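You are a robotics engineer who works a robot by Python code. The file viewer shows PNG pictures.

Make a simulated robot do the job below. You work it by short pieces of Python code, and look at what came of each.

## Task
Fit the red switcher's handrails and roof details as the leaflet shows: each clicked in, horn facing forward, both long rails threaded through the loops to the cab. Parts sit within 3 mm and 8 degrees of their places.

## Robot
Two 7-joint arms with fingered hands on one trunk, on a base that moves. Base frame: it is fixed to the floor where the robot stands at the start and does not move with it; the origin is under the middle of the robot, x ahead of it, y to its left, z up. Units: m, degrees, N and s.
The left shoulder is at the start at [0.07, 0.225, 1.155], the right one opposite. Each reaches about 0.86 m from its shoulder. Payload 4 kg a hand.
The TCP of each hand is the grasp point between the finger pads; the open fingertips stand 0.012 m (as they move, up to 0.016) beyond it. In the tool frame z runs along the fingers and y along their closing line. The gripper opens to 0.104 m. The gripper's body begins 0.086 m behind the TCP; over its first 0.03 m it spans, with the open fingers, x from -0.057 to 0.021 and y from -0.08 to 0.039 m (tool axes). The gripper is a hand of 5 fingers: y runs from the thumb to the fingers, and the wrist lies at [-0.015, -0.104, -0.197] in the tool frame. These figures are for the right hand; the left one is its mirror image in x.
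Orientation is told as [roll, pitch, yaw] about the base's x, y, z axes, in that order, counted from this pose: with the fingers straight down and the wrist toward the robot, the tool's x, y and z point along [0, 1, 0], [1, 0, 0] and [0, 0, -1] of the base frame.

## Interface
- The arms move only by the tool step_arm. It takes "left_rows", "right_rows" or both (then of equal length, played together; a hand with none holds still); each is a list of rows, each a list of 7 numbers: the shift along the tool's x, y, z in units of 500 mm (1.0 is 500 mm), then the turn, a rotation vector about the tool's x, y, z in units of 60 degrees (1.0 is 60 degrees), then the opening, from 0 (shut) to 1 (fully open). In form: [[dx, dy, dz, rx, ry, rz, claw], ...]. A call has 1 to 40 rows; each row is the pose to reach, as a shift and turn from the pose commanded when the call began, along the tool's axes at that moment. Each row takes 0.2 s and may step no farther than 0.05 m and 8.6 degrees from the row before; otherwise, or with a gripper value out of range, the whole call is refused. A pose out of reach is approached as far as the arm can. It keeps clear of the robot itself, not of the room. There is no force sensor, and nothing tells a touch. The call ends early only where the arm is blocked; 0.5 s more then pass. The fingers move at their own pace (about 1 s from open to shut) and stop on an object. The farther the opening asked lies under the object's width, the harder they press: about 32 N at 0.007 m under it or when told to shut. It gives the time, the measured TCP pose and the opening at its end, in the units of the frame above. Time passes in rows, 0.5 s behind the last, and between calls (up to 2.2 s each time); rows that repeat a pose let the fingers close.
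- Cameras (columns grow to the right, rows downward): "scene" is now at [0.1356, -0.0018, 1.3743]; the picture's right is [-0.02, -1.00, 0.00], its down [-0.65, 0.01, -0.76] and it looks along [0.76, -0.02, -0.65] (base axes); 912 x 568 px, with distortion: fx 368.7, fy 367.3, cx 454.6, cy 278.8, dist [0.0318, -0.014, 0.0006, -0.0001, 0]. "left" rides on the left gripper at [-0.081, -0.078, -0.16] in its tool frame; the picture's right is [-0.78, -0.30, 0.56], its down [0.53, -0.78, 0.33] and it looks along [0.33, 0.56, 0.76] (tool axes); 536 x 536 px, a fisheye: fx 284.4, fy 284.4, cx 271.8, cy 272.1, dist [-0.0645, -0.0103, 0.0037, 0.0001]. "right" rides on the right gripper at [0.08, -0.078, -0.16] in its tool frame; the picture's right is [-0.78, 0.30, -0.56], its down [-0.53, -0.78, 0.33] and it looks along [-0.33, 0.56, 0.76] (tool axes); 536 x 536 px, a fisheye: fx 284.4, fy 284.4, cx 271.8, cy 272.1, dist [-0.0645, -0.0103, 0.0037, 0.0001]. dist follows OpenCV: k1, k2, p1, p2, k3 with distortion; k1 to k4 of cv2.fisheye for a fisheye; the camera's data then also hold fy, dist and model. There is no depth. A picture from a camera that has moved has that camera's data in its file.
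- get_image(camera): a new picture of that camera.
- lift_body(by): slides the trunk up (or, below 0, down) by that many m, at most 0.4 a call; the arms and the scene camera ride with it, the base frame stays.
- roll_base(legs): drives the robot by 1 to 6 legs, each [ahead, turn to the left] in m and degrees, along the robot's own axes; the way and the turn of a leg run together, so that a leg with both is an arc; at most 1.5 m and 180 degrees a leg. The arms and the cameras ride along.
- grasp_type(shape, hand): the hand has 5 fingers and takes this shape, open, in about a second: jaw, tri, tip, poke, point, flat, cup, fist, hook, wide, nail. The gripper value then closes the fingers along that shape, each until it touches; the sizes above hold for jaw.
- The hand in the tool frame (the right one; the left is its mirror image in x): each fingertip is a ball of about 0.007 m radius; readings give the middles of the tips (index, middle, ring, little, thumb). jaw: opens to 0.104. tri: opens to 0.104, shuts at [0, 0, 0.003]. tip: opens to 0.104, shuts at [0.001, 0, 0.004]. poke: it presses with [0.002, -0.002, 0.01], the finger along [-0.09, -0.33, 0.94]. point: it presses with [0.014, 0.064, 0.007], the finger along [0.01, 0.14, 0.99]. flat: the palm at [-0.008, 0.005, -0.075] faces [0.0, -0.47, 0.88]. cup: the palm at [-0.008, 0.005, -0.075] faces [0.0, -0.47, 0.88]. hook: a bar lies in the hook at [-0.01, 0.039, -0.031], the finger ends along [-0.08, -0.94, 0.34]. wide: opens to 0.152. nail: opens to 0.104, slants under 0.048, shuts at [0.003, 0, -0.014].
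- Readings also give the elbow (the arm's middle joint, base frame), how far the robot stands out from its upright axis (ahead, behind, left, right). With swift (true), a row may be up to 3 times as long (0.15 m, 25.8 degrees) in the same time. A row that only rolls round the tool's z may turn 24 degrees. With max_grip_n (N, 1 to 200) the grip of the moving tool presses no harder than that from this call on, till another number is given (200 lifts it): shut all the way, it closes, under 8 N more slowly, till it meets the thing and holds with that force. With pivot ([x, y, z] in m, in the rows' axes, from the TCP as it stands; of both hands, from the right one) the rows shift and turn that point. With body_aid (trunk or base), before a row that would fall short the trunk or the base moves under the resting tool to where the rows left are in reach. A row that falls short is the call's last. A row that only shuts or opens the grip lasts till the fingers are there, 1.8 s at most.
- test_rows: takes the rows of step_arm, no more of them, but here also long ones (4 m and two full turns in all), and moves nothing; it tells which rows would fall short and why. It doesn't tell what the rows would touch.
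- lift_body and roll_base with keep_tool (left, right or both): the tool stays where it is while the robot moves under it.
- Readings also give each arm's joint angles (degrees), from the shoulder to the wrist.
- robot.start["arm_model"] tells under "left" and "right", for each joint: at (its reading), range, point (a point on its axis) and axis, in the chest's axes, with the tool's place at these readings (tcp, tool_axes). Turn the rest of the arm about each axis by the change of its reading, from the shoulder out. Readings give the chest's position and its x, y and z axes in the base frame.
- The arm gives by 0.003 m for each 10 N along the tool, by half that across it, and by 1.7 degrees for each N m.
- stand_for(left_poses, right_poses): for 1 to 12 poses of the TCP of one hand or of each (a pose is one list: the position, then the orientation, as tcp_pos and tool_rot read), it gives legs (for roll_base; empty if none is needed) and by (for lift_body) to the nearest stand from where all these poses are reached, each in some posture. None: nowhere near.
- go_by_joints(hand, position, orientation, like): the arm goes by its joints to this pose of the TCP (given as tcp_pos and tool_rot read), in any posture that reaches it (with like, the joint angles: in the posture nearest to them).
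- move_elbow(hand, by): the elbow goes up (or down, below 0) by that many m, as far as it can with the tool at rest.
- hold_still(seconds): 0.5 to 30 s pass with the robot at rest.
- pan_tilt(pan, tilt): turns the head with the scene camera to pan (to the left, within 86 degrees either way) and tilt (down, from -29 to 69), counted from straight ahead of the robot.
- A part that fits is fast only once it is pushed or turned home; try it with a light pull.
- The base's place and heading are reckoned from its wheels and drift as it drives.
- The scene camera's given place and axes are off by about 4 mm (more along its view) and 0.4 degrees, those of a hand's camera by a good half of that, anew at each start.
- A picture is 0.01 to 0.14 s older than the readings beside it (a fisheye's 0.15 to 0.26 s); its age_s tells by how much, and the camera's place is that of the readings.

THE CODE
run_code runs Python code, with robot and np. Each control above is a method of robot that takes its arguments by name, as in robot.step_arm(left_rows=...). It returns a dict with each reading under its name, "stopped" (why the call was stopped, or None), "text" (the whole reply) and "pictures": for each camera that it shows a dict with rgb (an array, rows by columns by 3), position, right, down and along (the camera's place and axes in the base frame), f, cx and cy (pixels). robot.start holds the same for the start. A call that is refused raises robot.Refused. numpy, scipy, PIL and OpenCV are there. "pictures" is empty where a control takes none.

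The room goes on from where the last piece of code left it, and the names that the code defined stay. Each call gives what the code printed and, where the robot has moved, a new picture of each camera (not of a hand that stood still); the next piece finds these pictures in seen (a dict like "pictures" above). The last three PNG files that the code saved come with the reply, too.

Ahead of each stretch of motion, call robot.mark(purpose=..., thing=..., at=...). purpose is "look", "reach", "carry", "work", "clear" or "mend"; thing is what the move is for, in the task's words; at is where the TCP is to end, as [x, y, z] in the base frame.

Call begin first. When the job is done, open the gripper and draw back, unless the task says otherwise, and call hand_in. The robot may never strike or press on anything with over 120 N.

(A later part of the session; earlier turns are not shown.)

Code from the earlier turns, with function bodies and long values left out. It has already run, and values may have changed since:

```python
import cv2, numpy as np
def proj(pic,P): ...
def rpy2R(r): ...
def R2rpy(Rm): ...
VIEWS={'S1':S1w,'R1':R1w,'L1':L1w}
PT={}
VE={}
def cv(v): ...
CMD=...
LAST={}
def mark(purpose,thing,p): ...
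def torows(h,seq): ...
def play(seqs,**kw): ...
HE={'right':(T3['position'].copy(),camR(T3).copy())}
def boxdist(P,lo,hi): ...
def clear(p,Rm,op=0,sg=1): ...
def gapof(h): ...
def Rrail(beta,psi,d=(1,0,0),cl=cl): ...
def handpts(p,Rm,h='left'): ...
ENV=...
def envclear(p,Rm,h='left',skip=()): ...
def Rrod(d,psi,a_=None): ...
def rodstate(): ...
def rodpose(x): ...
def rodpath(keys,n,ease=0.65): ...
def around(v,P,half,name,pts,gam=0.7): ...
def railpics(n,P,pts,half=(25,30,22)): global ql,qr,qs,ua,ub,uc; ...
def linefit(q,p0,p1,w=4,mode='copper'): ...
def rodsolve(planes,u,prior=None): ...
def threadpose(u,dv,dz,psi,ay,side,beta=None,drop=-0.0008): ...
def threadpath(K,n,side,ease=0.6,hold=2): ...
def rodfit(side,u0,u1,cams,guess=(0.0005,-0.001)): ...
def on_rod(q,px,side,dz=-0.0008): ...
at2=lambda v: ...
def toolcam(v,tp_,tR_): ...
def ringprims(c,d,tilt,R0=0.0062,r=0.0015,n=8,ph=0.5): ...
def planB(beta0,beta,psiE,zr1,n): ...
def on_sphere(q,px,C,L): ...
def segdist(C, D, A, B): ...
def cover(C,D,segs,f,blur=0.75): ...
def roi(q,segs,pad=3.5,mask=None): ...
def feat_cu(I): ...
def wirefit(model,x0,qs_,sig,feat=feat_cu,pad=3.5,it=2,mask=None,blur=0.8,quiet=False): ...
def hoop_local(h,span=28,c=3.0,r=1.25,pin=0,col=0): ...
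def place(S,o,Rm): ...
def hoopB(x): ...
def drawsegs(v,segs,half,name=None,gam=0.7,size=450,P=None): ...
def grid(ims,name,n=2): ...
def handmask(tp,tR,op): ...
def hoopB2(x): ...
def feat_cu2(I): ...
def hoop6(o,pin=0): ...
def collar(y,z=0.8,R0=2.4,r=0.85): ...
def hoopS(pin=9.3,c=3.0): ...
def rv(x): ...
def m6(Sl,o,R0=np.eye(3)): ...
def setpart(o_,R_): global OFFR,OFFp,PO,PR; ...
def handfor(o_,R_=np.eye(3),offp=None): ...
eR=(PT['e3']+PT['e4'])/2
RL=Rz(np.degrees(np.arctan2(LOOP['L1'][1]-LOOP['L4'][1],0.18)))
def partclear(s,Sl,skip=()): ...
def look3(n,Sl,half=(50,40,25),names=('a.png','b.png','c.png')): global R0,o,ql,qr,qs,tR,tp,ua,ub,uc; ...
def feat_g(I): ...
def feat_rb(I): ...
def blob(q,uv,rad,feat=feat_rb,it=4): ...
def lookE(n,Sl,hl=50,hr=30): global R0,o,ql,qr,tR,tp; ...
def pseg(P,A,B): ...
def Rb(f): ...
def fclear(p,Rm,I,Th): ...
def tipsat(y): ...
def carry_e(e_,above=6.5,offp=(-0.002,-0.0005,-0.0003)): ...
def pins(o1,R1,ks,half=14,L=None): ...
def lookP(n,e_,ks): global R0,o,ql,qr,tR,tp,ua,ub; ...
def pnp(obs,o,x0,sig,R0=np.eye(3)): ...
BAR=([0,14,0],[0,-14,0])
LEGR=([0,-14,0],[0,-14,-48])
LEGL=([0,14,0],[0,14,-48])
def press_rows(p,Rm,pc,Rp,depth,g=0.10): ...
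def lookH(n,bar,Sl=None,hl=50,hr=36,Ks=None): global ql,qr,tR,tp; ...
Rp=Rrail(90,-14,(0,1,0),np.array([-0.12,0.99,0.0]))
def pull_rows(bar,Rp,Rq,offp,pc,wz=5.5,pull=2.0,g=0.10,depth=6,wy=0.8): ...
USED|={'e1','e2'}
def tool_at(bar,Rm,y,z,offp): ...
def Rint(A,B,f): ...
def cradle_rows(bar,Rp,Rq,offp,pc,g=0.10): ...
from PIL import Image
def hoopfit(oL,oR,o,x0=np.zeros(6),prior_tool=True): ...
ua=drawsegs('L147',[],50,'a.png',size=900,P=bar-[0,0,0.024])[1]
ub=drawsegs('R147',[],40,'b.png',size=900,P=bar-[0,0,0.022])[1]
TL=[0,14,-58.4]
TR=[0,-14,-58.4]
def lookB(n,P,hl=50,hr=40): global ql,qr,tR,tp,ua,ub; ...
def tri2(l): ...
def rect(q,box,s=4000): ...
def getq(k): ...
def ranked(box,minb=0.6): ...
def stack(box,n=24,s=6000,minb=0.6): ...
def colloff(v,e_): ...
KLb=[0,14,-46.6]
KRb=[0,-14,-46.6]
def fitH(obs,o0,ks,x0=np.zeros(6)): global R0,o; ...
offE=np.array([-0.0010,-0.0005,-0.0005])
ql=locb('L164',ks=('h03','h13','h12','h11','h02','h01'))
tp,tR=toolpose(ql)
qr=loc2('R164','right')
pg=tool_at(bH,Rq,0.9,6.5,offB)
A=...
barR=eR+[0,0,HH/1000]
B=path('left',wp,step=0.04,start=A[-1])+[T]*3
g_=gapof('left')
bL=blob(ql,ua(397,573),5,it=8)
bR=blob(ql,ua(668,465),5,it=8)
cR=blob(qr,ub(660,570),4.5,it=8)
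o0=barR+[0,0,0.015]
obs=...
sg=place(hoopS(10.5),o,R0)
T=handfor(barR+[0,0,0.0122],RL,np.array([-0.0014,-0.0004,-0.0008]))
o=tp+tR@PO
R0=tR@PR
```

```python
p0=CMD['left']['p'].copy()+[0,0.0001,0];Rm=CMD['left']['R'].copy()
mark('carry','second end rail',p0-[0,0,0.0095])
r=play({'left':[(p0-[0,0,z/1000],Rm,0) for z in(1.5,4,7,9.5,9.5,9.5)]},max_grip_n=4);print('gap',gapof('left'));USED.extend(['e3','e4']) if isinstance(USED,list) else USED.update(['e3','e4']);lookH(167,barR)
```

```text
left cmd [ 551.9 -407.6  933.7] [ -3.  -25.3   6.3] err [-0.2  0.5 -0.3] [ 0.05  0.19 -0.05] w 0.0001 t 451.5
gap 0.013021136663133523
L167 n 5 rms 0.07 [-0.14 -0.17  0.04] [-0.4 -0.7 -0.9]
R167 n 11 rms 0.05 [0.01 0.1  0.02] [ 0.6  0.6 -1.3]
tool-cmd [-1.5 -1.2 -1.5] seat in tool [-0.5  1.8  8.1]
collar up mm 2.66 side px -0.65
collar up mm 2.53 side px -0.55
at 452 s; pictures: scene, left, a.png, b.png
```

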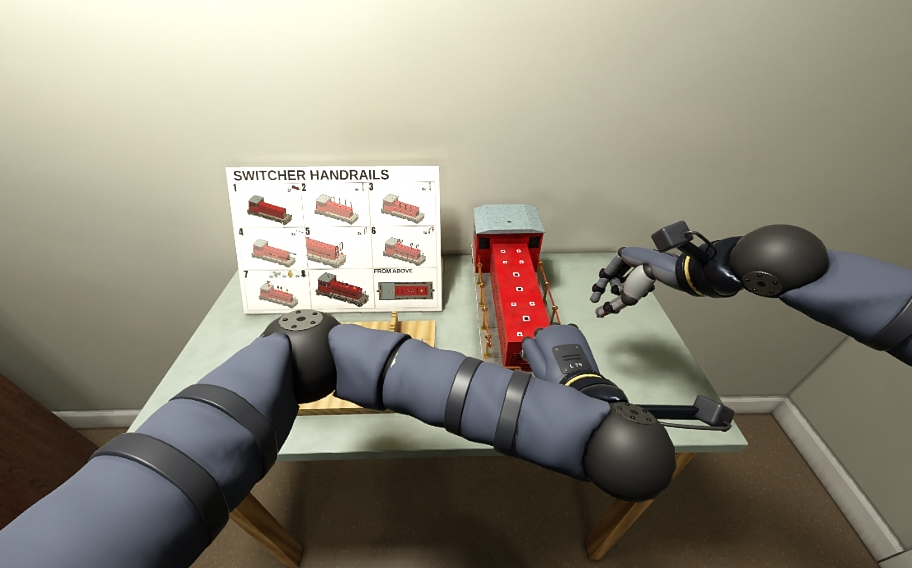

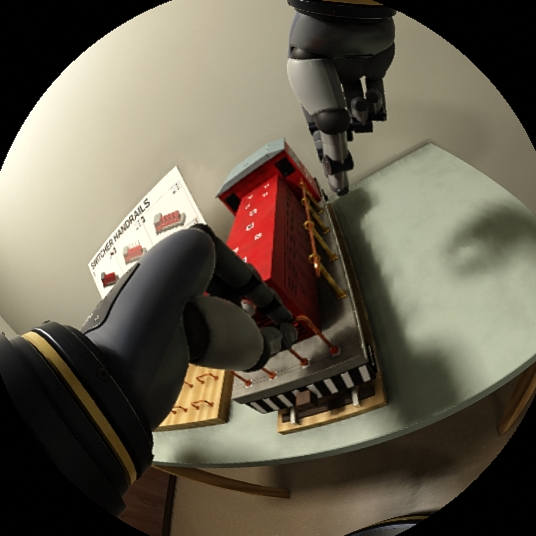

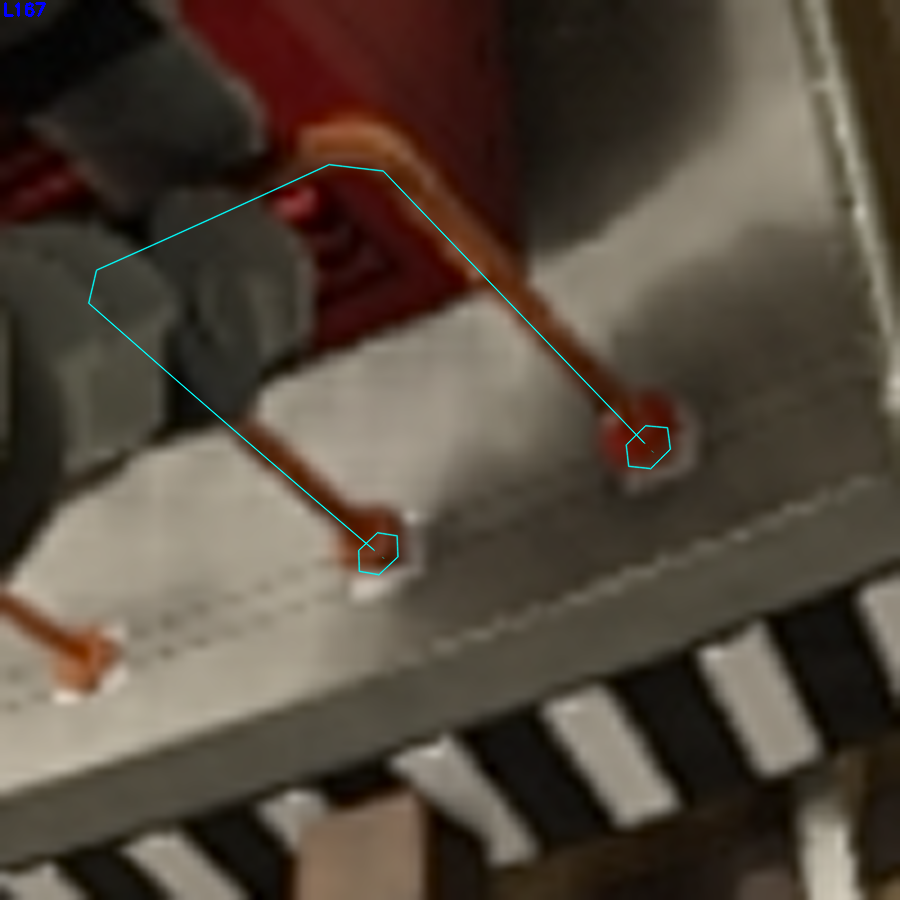

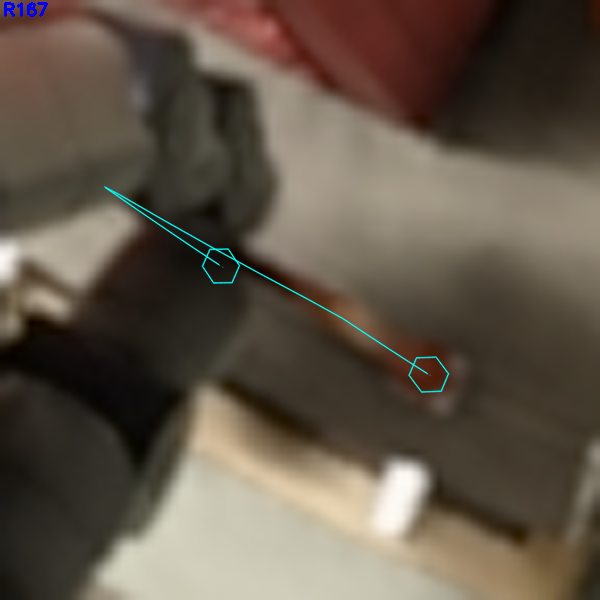

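```python
p0=CMD['left']['p'].copy();Rm=CMD['left']['R'].copy();RpR=rv([0,0,-1.2])@Rp
offR=np.array([-0.0014,-0.0008,-0.0005])
pc=tool_at(barR,RpR,1.2,11.5,offR);up=pc+[0,0,0.006];dep=np.array([0.0005,0,-0.0056])
S=[(p0,Rm,0.10),(p0,Rm,0.10),((p0+up)/2+[-0.0003,0,0],Rint(Rm,RpR,0.5),0.10),(up,RpR,0.10),(up,RpR,0),(up,RpR,0),(pc+[0,0,0.0035],RpR,0),(pc+[0,0,0.001],RpR,0)]+[(pc+dep*f,RpR,0) for f in(0.25,0.65,1,1,1)]
t=robot.test_rows(left_rows=torows('left',S))['text'];print(t[:100],[min(envclear(p,R_).values()) for p,R_,g in S[:9]])
if t.startswith('every'):
    mark('work','second end rail',pc+dep)
    r=play({'left':S},max_grip_n=4);print('gap',gapof('left'));lookH(168,barR)
    up=pc+[-0.002,0.002,0.012];mark('clear','second end rail',up)
    S=[(pc+dep*0.4,RpR,0),(pc+[0,0,0.002],RpR,0),(pc+[-0.0005,0.0005,0.007],RpR,0.12),(up,RpR,0.12),(up,RpR,0.12),(up,RpR,0.12)]
    r=play({'left':S});lookH(169,barR)
```

```text
every row is in reach
left fingertips at the last pose, as now bent (base frame): [[0.632, -0.287, 0 [10, 10, 9, 7, 7, 7, 7, 6, 6]
left cmd [ 553.5 -407.6  931.3] [ -1.7 -13.9   5.9] err [-0.3  0.1  4.1] [-0.33 -0.44 -0.2 ] w 0.0001 t 455.7
gap 0.007958643100428615
L168 n 7 rms 0.08 [ 0.05 -0.05  0.15] [ 1.9  1.  -0.6]
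R168 n 11 rms 0.05 [ 0.03  0.09 -0.03] [-0.1 -0.7 -2. ]
tool-cmd [0.3 0.2 3.6] seat in tool [-1.6 -0.8  9.5]
collar up mm 3.06 side px -1.23
collar up mm 2.44 side px 0.14
left cmd [ 551.  -405.6  948.9] [ -1.7 -13.9   5.9] err [ 1.3  1.2 -1.8] [-0.07 -0.11 -0.12] w 0.0114 t 457.1
L169 n 7 rms 0.09 [0.09 0.09 0.01] [ 0.9  1.2 -0.9]
R169 n 11 rms 0.06 [ 0.03  0.14 -0.09] [ 0.8 -0.8 -1.6]
tool-cmd [ 0.1  0.5 -1.7] seat in tool [-3.7 -1.3 22.1]
collar up mm 2.62 side px -1.01
collar up mm 1.86 side px 0.05
at 457 s; pictures: scene, left, a.png, b.png
```

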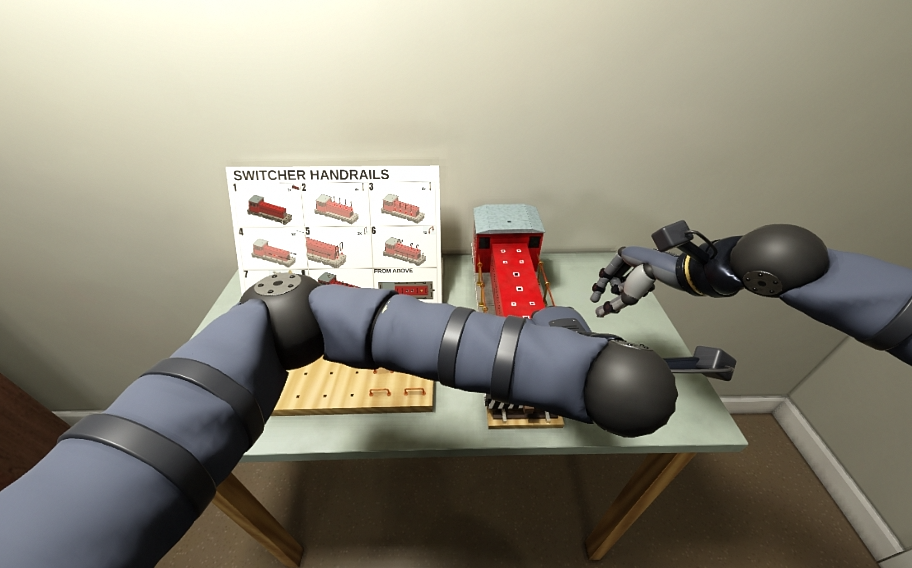

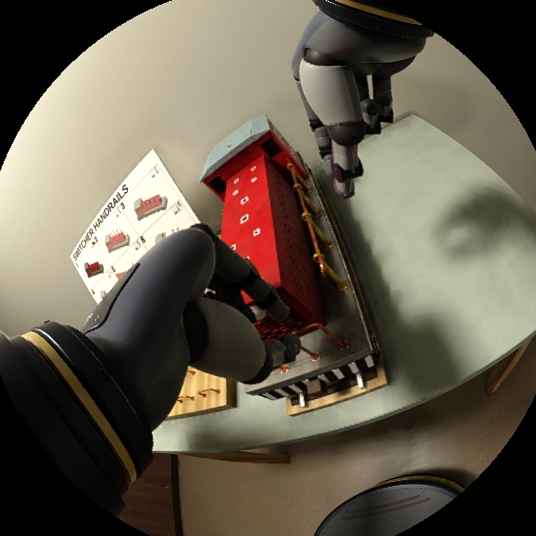

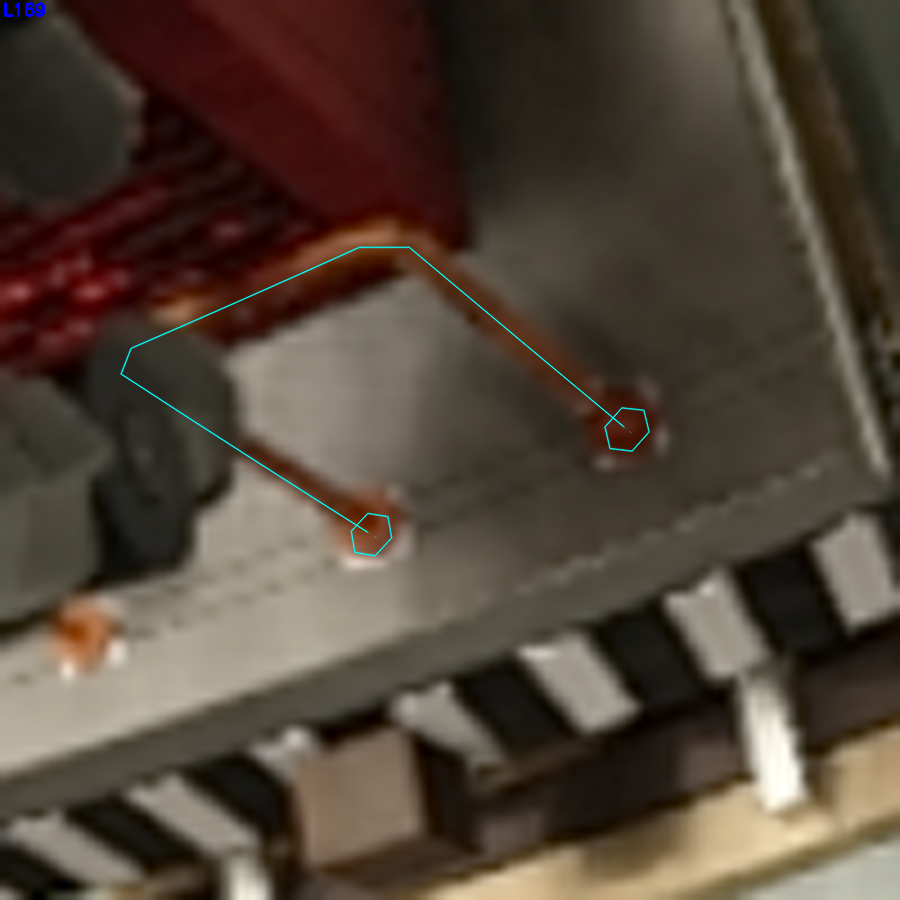

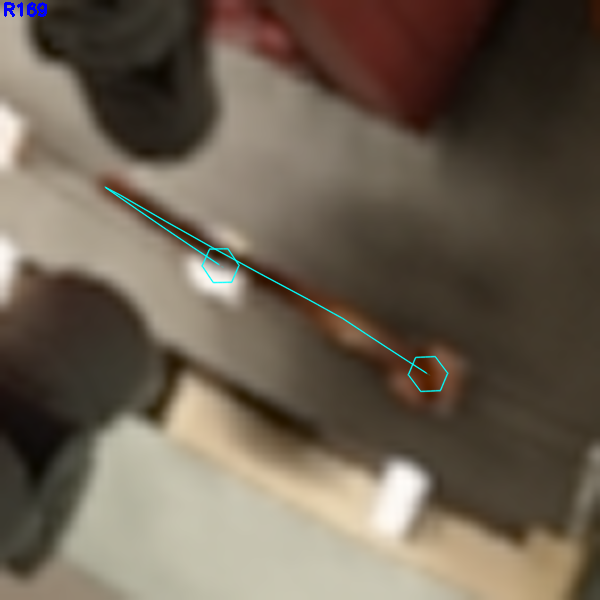

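```python
ims=[drawsegs(v,[],25,size=600,P=eR,gam=0.55)[0] for v in('L167','L168','L169','L133','L134','L135')]
Image.fromarray(np.vstack([np.hstack(ims[:3]),np.hstack(ims[3:])])).save('a.png')
ims=[drawsegs(v,[],30,size=600,P=eR+[0,0,0.02],gam=0.55)[0] for v in('R167','R168','R169','R133','R134','R135')]
Image.fromarray(np.vstack([np.hstack(ims[:3]),np.hstack(ims[3:])])).save('b.png')
```

```text
at 457 s; pictures: a.png, b.png
```

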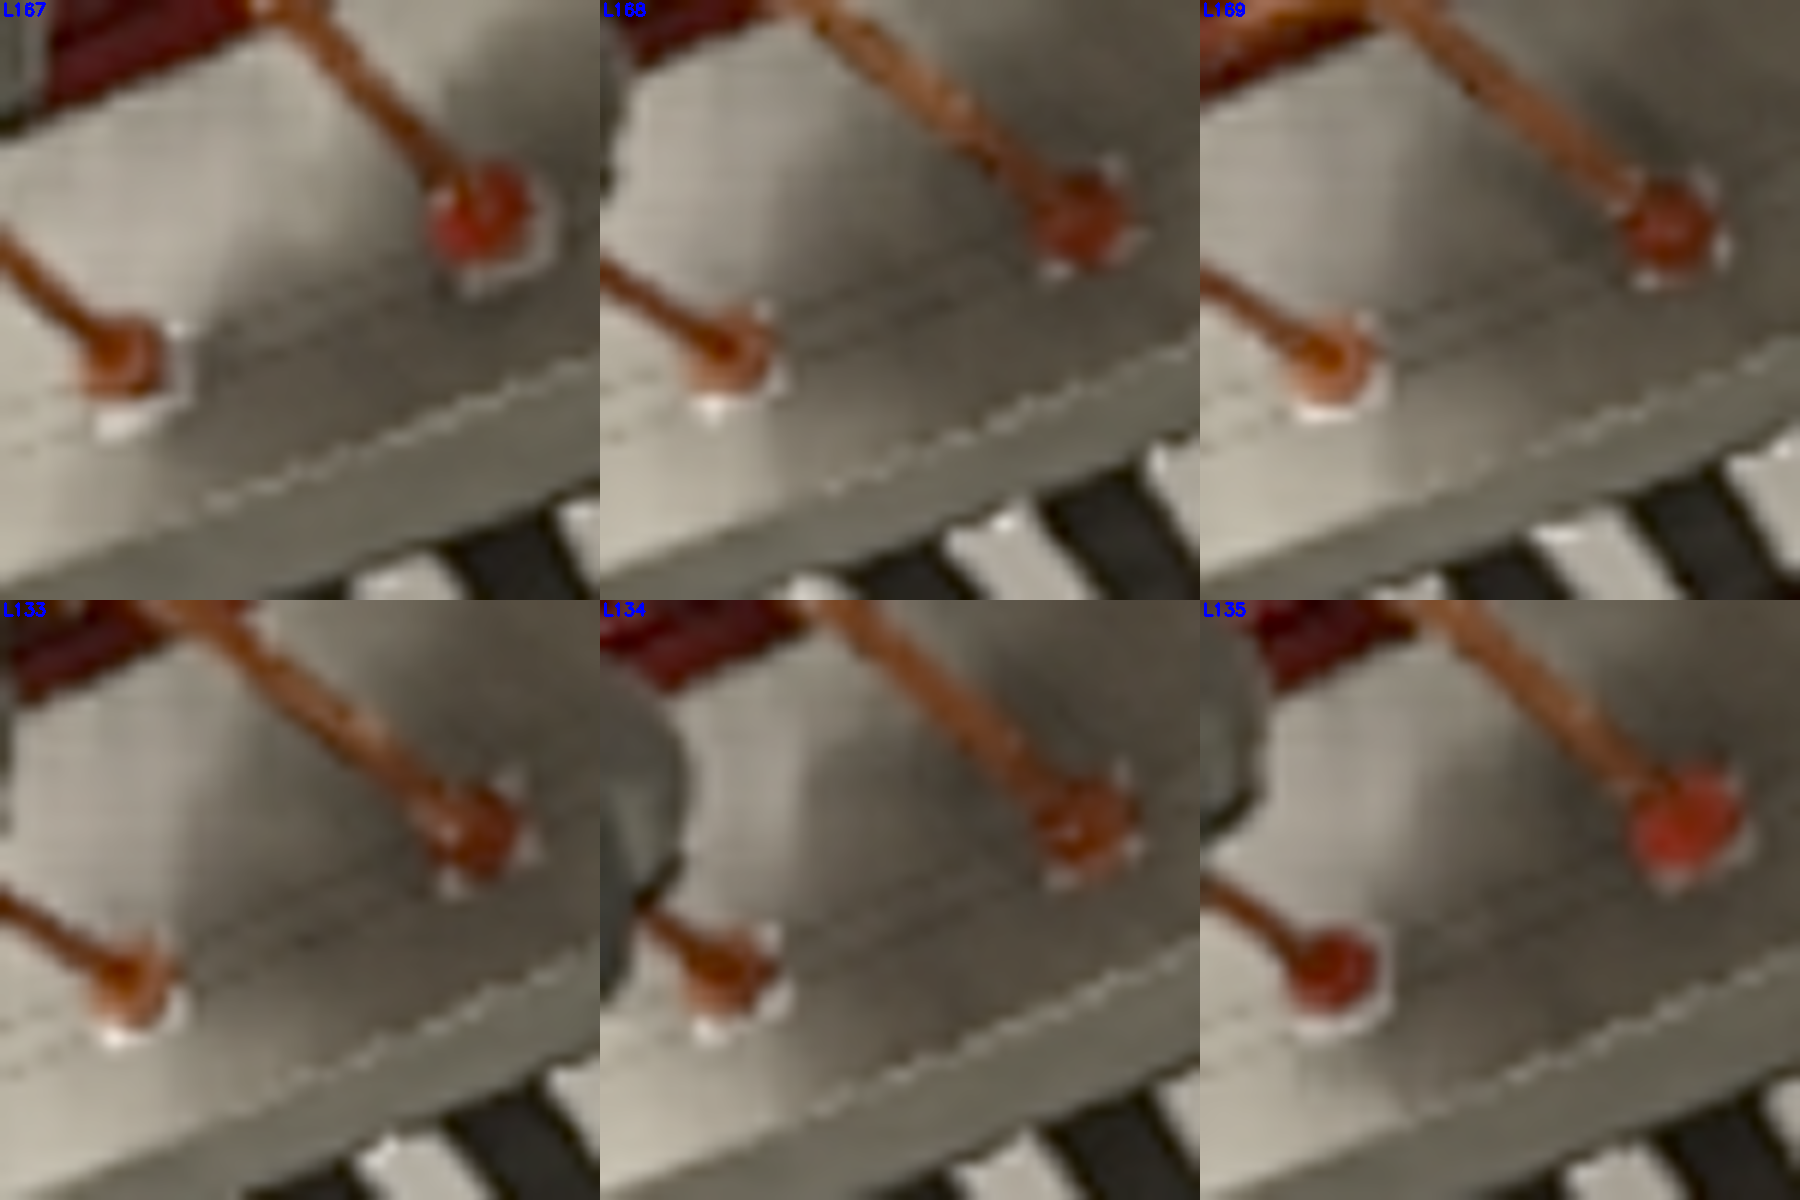

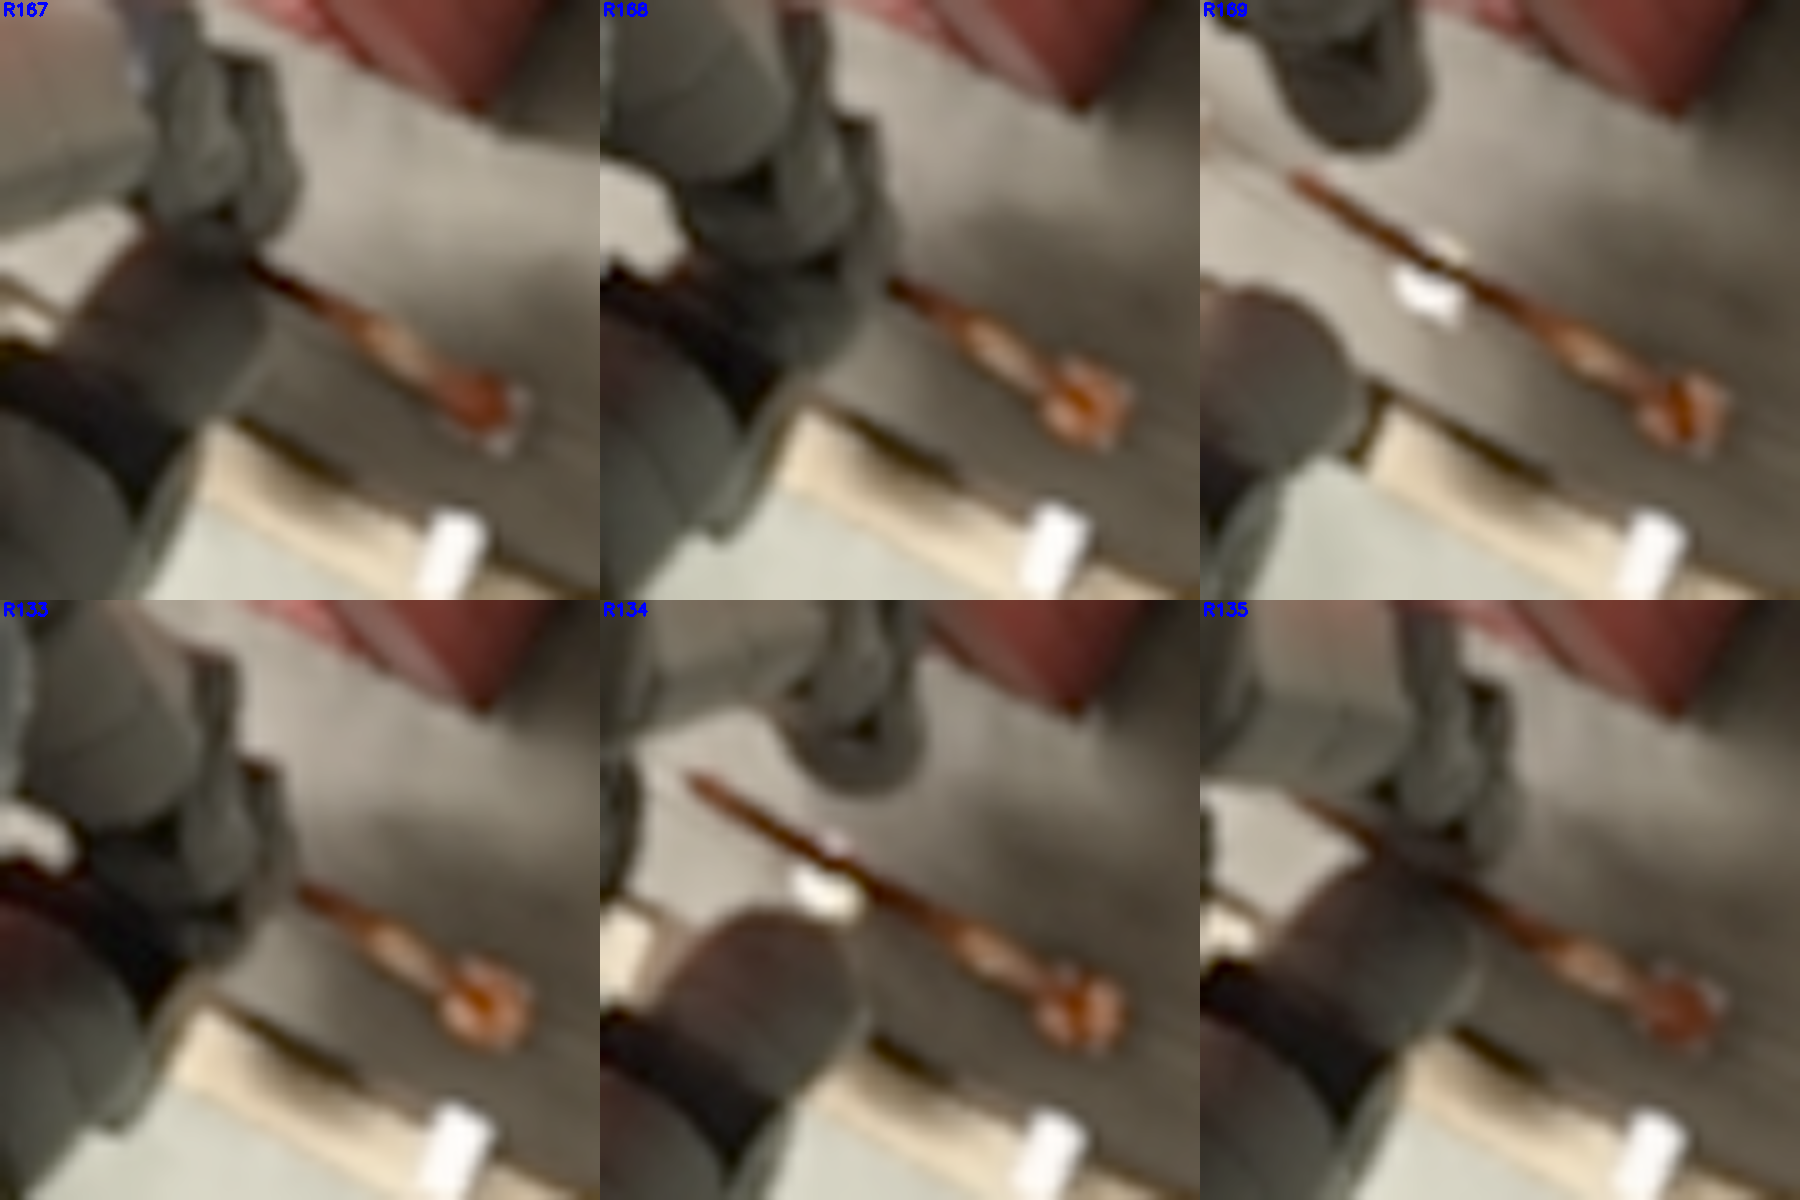

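```python
print(ENV)
cA={k:(PT[k+'a']+PT[k+'b'])/2 for k in('A1','A2','A3','A4')}
best=[]
for k in VIEWS:
    q=getq(k);P=cA['A2']
    if (P-q['position'])@q['along']<0.02: continue
    uv=proj(q,P)[0]
    if 30<uv[0]<q['f32'].shape[1]-30 and 30<uv[1]<q['f32'].shape[0]-30:
        d=P-q['position'];best.append((round(np.linalg.norm(d)/q['f']*1000,2),k,(d/np.linalg.norm(d)).round(2).tolist()))
print(sorted(best)[:40])
```

```text
{'cab': ([0.8297, -0.4415, 0.877], [0.92, -0.3155, 0.978]), 'roof': ([0.8255, -0.4455, 0.976], [0.925, -0.3115, 0.98]), 'roof2': ([0.8255, -0.42, 0.976], [0.925, -0.337, 0.988]), 'hood': ([0.5807, -0.4125, 0.877], [0.83, -0.3443, 0.9512]), 'table': ([0.487, -0.75, 0.76], [1.05, 0.4, 0.799]), 'deck': ([0.53, -0.445, 0.8], [0.94, -0.312, 0.878]), 'stL': ([0.594, -0.328, 0.87], [0.83, -0.311, 0.934]), 'stR': ([0.594, -0.446, 0.87], [0.83, -0.429, 0.934]), 'board': ([0.565, -0.235, 0.8], [0.79, 0.065, 0.818]), 'parts': ([0.575, -0.22, 0.8], [0.765, 0.045, 0.846]), 'hoops': ([0.67, -0.052, 0.8], [0.679, 0.044, 0.868]), 'lamp': ([0.574, -0.388, 0.925], [0.581, -0.368, 0.948])}
[(np.float64(0.69), 'L74', [-0.3, 0.25, -0.92]), (np.float64(0.69), 'L75', [-0.3, 0.25, -0.92]), (np.float64(0.69), 'L76', [-0.3, 0.25, -0.92]), (np.float64(0.72), 'L73', [-0.29, 0.24, -0.93]), (np.float64(0.78), 'L80', [-0.28, 0.02, -0.96]), (np.float64(0.84), 'L96', [-0.37, 0.33, -0.87]), (np.float64(0.85), 'L79', [-0.25, 0.04, -0.97]), (np.float64(0.85), 'L97', [-0.37, 0.34, -0.87]), (np.float64(0.86), 'L77', [-0.25, 0.2, -0.95]), (np.float64(0.89), 'L84', [-0.29, 0.4, -0.87]), (np.float64(0.9), 'L72', [-0.21, 0.18, -0.96]), (np.float64(0.91), 'R31', [0.16, -0.47, -0.87]), (np.float64(0.92), 'L100', [-0.51, 0.35, -0.79]), (np.float64(0.92), 'R30', [0.16, -0.46, -0.87]), (np.float64(0.96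), 'L43', [0.3, -0.52, -0.8]), (np.float64(0.96), 'L44', [0.3, -0.52, -0.8]), (np.float64(0.96), 'L99', [-0.65, 0.36, -0.67]), (np.float64(0.96), 'R5', [0.32, -0.57, -0.76]), (np.float64(0.96), 'R6', [0.33, -0.57, -0.76]), (np.float64(0.97), 'L98', [-0.66, 0.35, -0.66]), (np.float64(0.97), 'R4', [0.33, -0.57, -0.76]), (np.float64(0.99), 'R7', [0.31, -0.55, -0.77]), (np.float64(1.01), 'R10', [0.29, -0.57, -0.77]), (np.float64(1.01), 'R9', [0.29, -0.57, -0.77]), (np.float64(1.03), 'R8', [0.22, -0.62, -0.76]), (np.float64(1.04), 'R3', [0.26, -0.48, -0.84]), (np.float64(1.07), 'R11', [0.28, -0.54, -0.79]), (np.float64(1.07), 'R26', [0.12, -0.68, -0.72]), (np.float64(1.08), 'R25', [0.12, -0.68, -0.72]), (np.float64(1.1), 'R20', [0.26, -0.67, -0.7]), (np.float64(1.11), 'R19', [0.25, -0.67, -0.7]), (np.float64(1.12), 'L105', [0.96, -0.08, -0.25]), (np.float64(1.14), 'L106', [0.81, -0.03, -0.59]), (np.float64(1.15), 'L40', [0.16, 0.52, -0.84]), (np.float64(1.16), 'L41', [0.16, 0.52, -0.84]), (np.float64(1.16), 'L47', [-0.03, 0.54, -0.84]), (np.float64(1.16), 'L48', [-0.03, 0.54, -0.84]), (np.float64(1.17), 'L104', [0.97, -0.08, -0.24]), (np.float64(1.17), 'L39', [0.16, 0.51, -0.84]), (np.float64(1.18), 'L103', [0.97, -0.07, -0.25])]
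at 457 s; pictures: none, as the robot has not moved
```

```python
def grabS(h=13.0,pin=0.1,c=3.0,span=30):
    s=span/2;S=hoop_local(h,span=span,c=c,r=1.15)+collar(s)+collar(-s)+[(np.array([0,y,0.]),np.array([0,y,-pin]),1.3) for y in(s,-s)]
    return [(A-[0,0,h],B-[0,0,h],r) for A,B,r in S]
gA={'A1':np.array([0.584,-0.1405,0.8172]),'A2':np.array([0.584,-0.1983,0.8172]),'A3':np.array([0.629,-0.1402,0.8172]),'A4':np.array([0.629,-0.1983,0.8172])}
ims=[]
for v in ['L74','L80','L96','L99','R31','L43','R5','L105','L106','L121','L118','L163']:
    sg=place(grabS(),gA['A2']+[0,0,0.013],RL);ims.append(drawsegs(getq(v),sg,32,size=450)[0]);cv2.putText(ims[-1],v,(3,15),0,0.55,(0,0,255),2)
Image.fromarray(np.vstack([np.hstack(ims[i:i+4]) for i in range(0,12,4)])).save('a.png');print([v for v in VE][-5:],[v in VE for v in ['L74','L80','L96','L99','R31','L43','R5','L105','L106','L121','L118','L163']])
```

```text
['R167', 'L168', 'R168', 'L169', 'R169'] [True, True, False, True, False, True, False, False, False, True, True, True]
at 457 s; pictures: a.png
```

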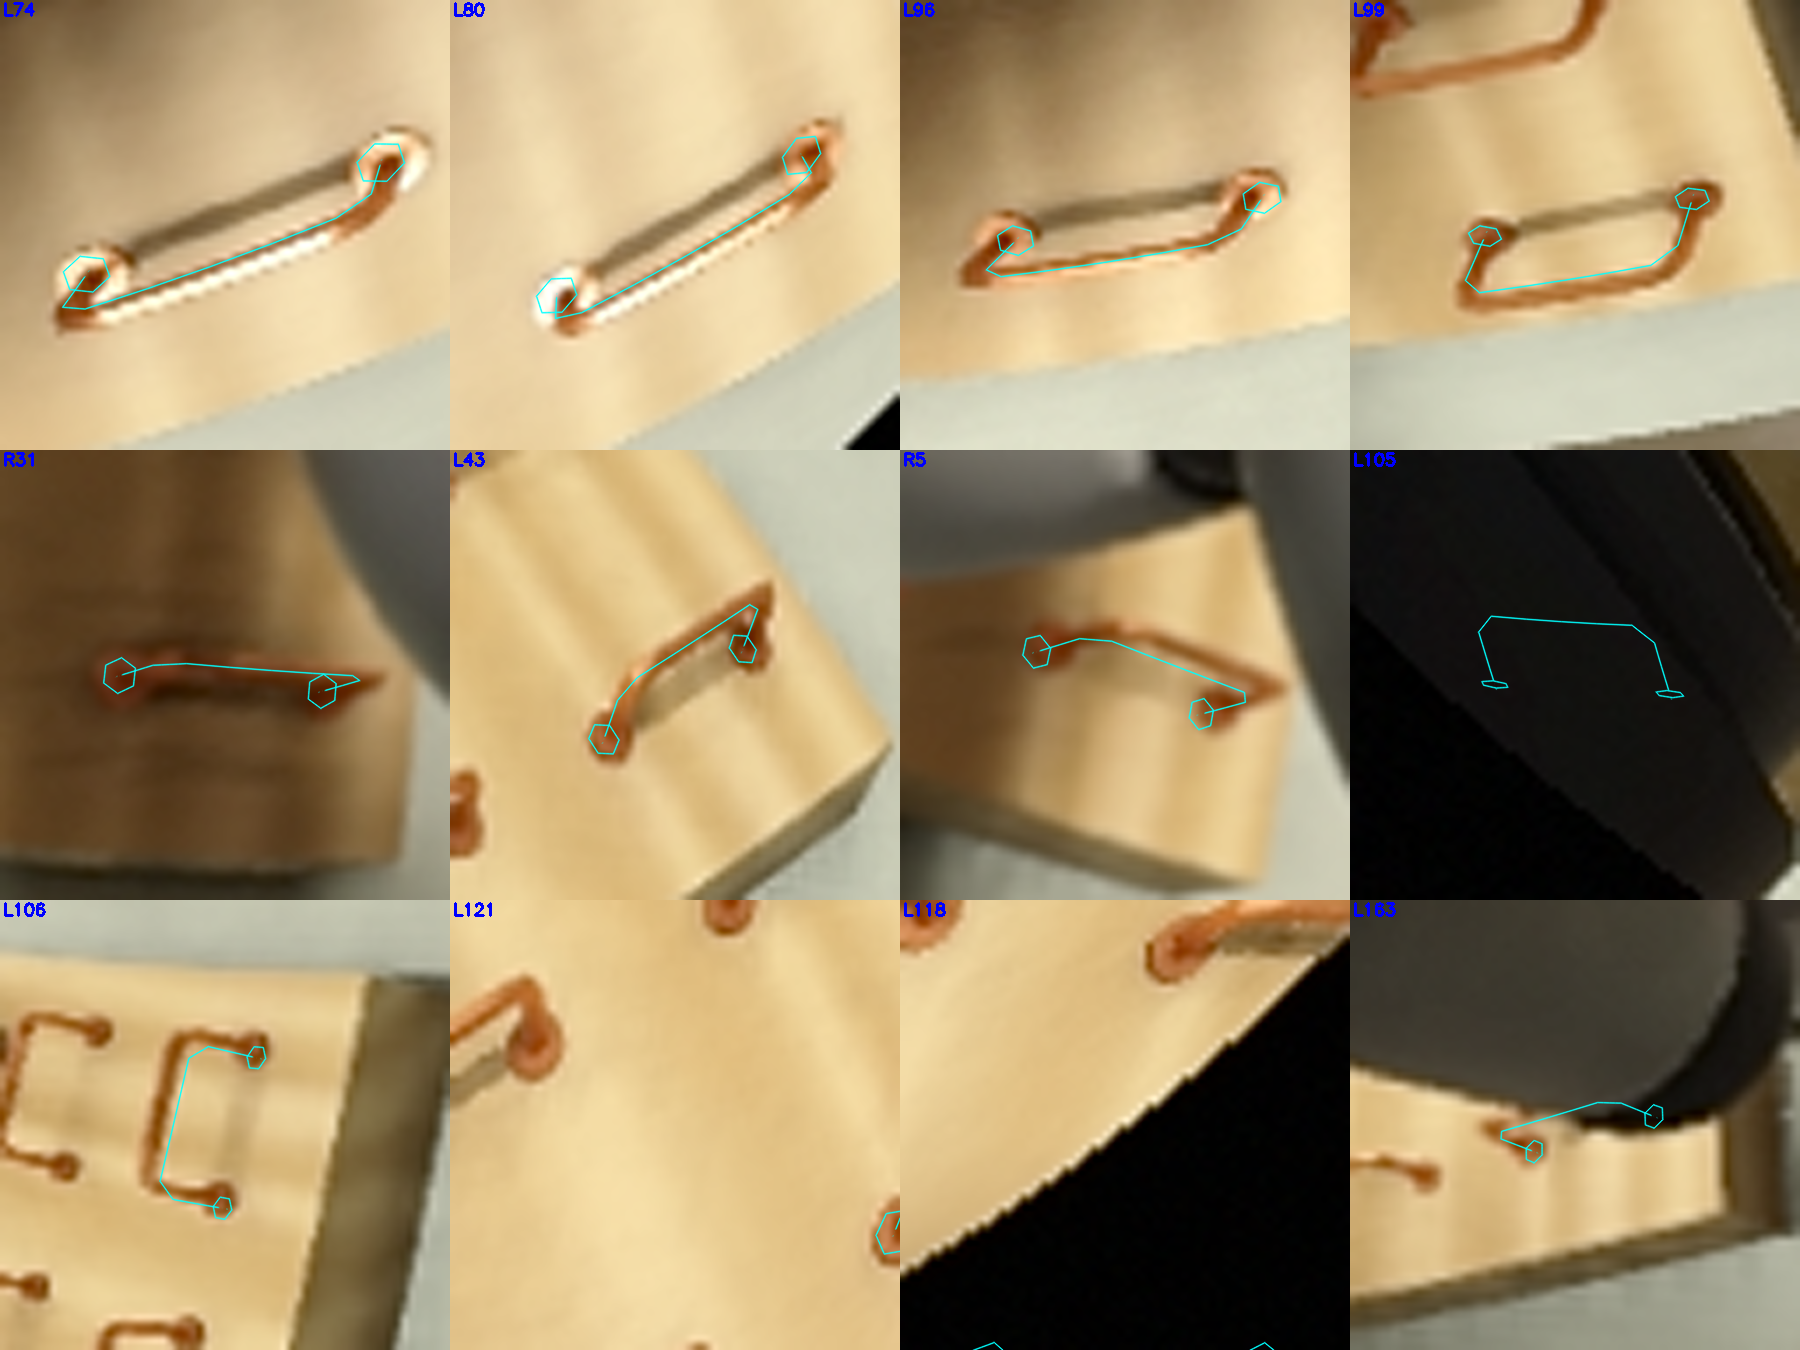

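```python
Q=[cv(v) for v in('L74','L99','L43','L80','L100','L44','R164','S164') if v in VE]
res={}
for k in gA:
    x=wirefit(lambda x:place(grabS(x[2],c=x[3]),gA[k]+np.array([x[0],x[1],x[2]])/1000,RL),[0,-0.5,15.5,2.5],Q,[2,2,2,1],feat=lambda a:(a[...,0:1]/(a[...,1:2]+8)));res[k]=x
ims=[]
for k in gA:
  for v in ['L74','L99','L43','R164']:
    x=res[k];sg=place(grabS(x[2],c=x[3]),gA[k]+np.array([x[0],x[1],x[2]])/1000,RL);ims.append(drawsegs(v,sg,32,size=400)[0])
Image.fromarray(np.vstack([np.hstack(ims[i:i+4]) for i in range(0,16,4)])).save('a.png')
```

```text
fit [-0.25 -0.56 14.58  2.39] [0.63, 0.7, 0.78, 0.25, 0.67, 0.6]
fit [-0.28 -0.71 14.97  2.27] [0.23, 0.82, 0.69, 0.31, 0.63, 0.59]
fit [-0.23 -0.86 15.63  3.39] [0.7, 0.67, 0.83, 0.44, 0.65, 0.62]
fit [-0.19 -0.81 15.43  2.97] [0.49, 0.75, 0.79, 0.14, 0.68, 0.59]
at 457 s; pictures: a.png
```

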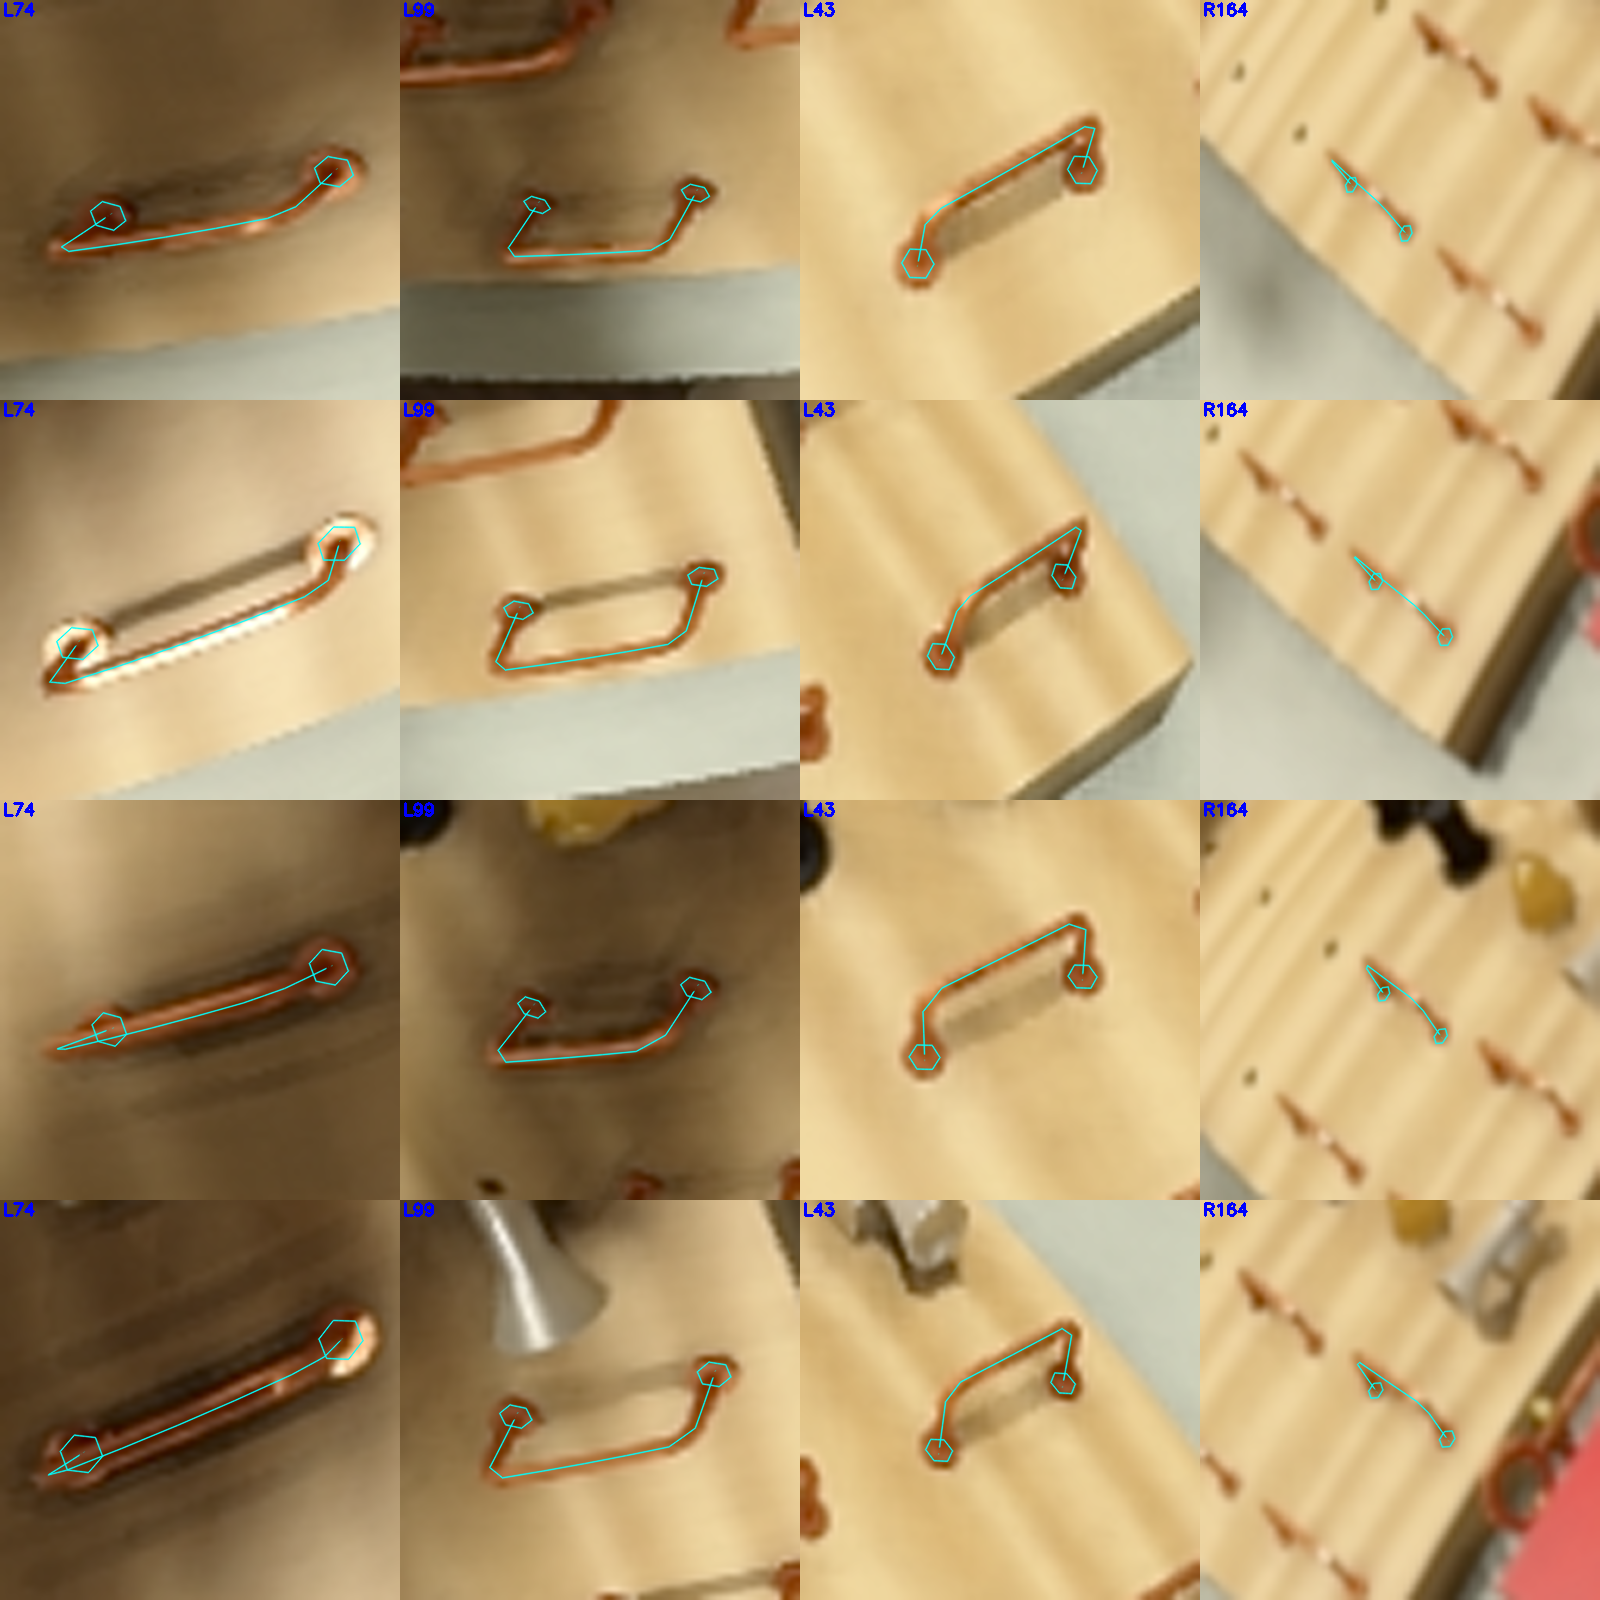

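```python
GH=15.4
gA={'A1':np.array([0.5838,-0.1411,0.8172]),'A2':np.array([0.5838,-0.1990,0.8172]),'A3':np.array([0.6288,-0.1411,0.8172]),'A4':np.array([0.6288,-0.1991,0.8172])}
gS={k:(PT[k+'a']+PT[k+'b'])/2 for k in('g1','g2','g3','g4')}
clL=np.array([-0.125,0.998,0.02]);clL/=np.linalg.norm(clL)
for ps in(-14,-18,-21,-24):
    Rm=Rrail(90,ps,(0,1,0),clL);b_=gS['g1']+[0,0,GH/1000]
    p=tool_at(b_,Rm,1.2,6,0*offE);pg_=tool_at(b_,Rm,1.2,11.5,0*offE)
    print(ps,R2rpy(Rm).round(1),'pinch',clear(p,Rm,0,-1),'open',clear(p,Rm,5,-1),'groove',clear(pg_,Rm,0,-1)['roof2'])
Rg=Rrail(90,-21,(0,1,0),clL)
tg=[gS[k]+[0,0,0.008] for k in gS]+[PT['horn']+[0,0,0.005]]
LH=[handpts(tool_at(t+[0,0,dz],Rg,1.2,6,0*offE),Rg) for t in tg+[PT['st1'],PT['st2'],PT['bell']] for dz in(0.008,0.04)]
LP=np.vstack([a for a,b in LH]);LR=np.concatenate([b for a,b in LH])
print('now: gap to left hand',round(float((np.linalg.norm(LP[:,None]-handpts(CMD['right']['p'],CMD['right']['R'],'right')[0][None],axis=2)-LR[:,None]-handpts(CMD['right']['p'],CMD['right']['R'],'right')[1][None]).min()*1000)))
def evalobs(c,Rm):
    P,M=HE['right'];p=c-Rm@P;H,r_=handpts(p,Rm,'right');H=np.r_[H,p+np.array([[-0.04,0.0,-0.06],[-0.045,0.025,-0.07]])@Rm.T];r_=np.r_[r_,0.015,0.015]
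    cl1=min((boxdist(H,*b)-r_).min() for b in ENV.values());cl2=(np.linalg.norm(LP[::3,None]-H[None,::2],axis=2)-LR[::3,None]-r_[None,::2]).min()
    cl2=min(cl2,(np.linalg.norm(LP-c,axis=1)-LR-0.022).min())
    ax=Rm@M[:,2];ang=[np.degrees(np.arccos(ax@(t-c)/np.linalg.norm(t-c))) for t in tg];occ=1
    for t in tg:
        d=(t-c)/np.linalg.norm(t-c);w=H[:-3]-c;s=w@d;m=s>0.01;occ=min(occ,(np.linalg.norm(w-s[:,None]*d,axis=1)-r_[:-3])[m].min())
    return p,cl1,cl2,max(ang),occ
c_=[]
for cu in(0.66,0.70,0.74):
  for cvv in(-0.56,-0.59):
    for cz in(1.04,1.07):
      for yaw in(20,35,50,65):
        for roll in(10,25,40):
          for pit in(-30,-15,0):
            Rm=rpy2R([roll,pit,yaw]);p,a,b,an,oc=evalobs(np.array([cu,cvv,cz]),Rm)
            if a>0.025 and b>0.025 and an<52 and oc>0.008: c_.append((cu,cvv,cz,roll,pit,yaw,p,round(a*1000),round(b*1000),round(an),round(oc*1000)))
print(len(c_))
for c in sorted(c_,key=lambda c:(c[5],c[9]))[:25]: print(c[:6],(c[6]*1000).round(0),c[7:])
```

```text
-14 [ -1.8 -15.    7.4] pinch {'cab': 9.7, 'roof': 5.0, 'roof2': 3.0, 'hood': 8.8} open {'cab': 6.4, 'roof': 1.8, 'roof2': -0.4, 'hood': 7.5} groove 5.4
-18 [ -2.3 -19.    7.5] pinch {'cab': 11.1, 'roof': 6.4, 'roof2': 4.7, 'hood': 8.2} open {'cab': 7.7, 'roof': 3.1, 'roof2': 1.2, 'hood': 6.6} groove 7.3
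-21 [ -2.8 -22.    7.7] pinch {'cab': 12.1, 'roof': 7.5, 'roof2': 5.9, 'hood': 7.7} open {'cab': 8.6, 'roof': 4.1, 'roof2': 2.4, 'hood': 5.9} groove 8.6
-24 [ -3.2 -24.9   7.9] pinch {'cab': 13.0, 'roof': 8.5, 'roof2': 7.1, 'hood': 7.3} open {'cab': 9.5, 'roof': 5.0, 'roof2': 3.6, 'hood': 5.2} groove 10.0
now: gap to left hand -6
Traceback (most recent call last):
  File "code280", line 29, in <module>
    Rm=rpy2R([roll,pit,yaw]);p,a,b,an,oc=evalobs(np.array([cu,cvv,cz]),Rm)
                                         ~~~~~~~^^^^^^^^^^^^^^^^^^^^^^^^^^
  File "code280", line 20, in evalobs
    d=(t-c)/np.linalg.norm(t-c);w=H[:-3]-c;s=w@d;m=s>0.01;occ=min(occ,(np.linalg.norm(w-s[:,None]*d,axis=1)-r_[:-3])[m].min())
                                                                      ~~~~~~~~~~~~~~~~~~~~~~~~~~~~~~~~~~~~~~~~~~~~~~~~~~~~~^^
ValueError: zero-size array to reduction operation minimum which has no identity
at 457 s; pictures: none, as the robot has not moved
```

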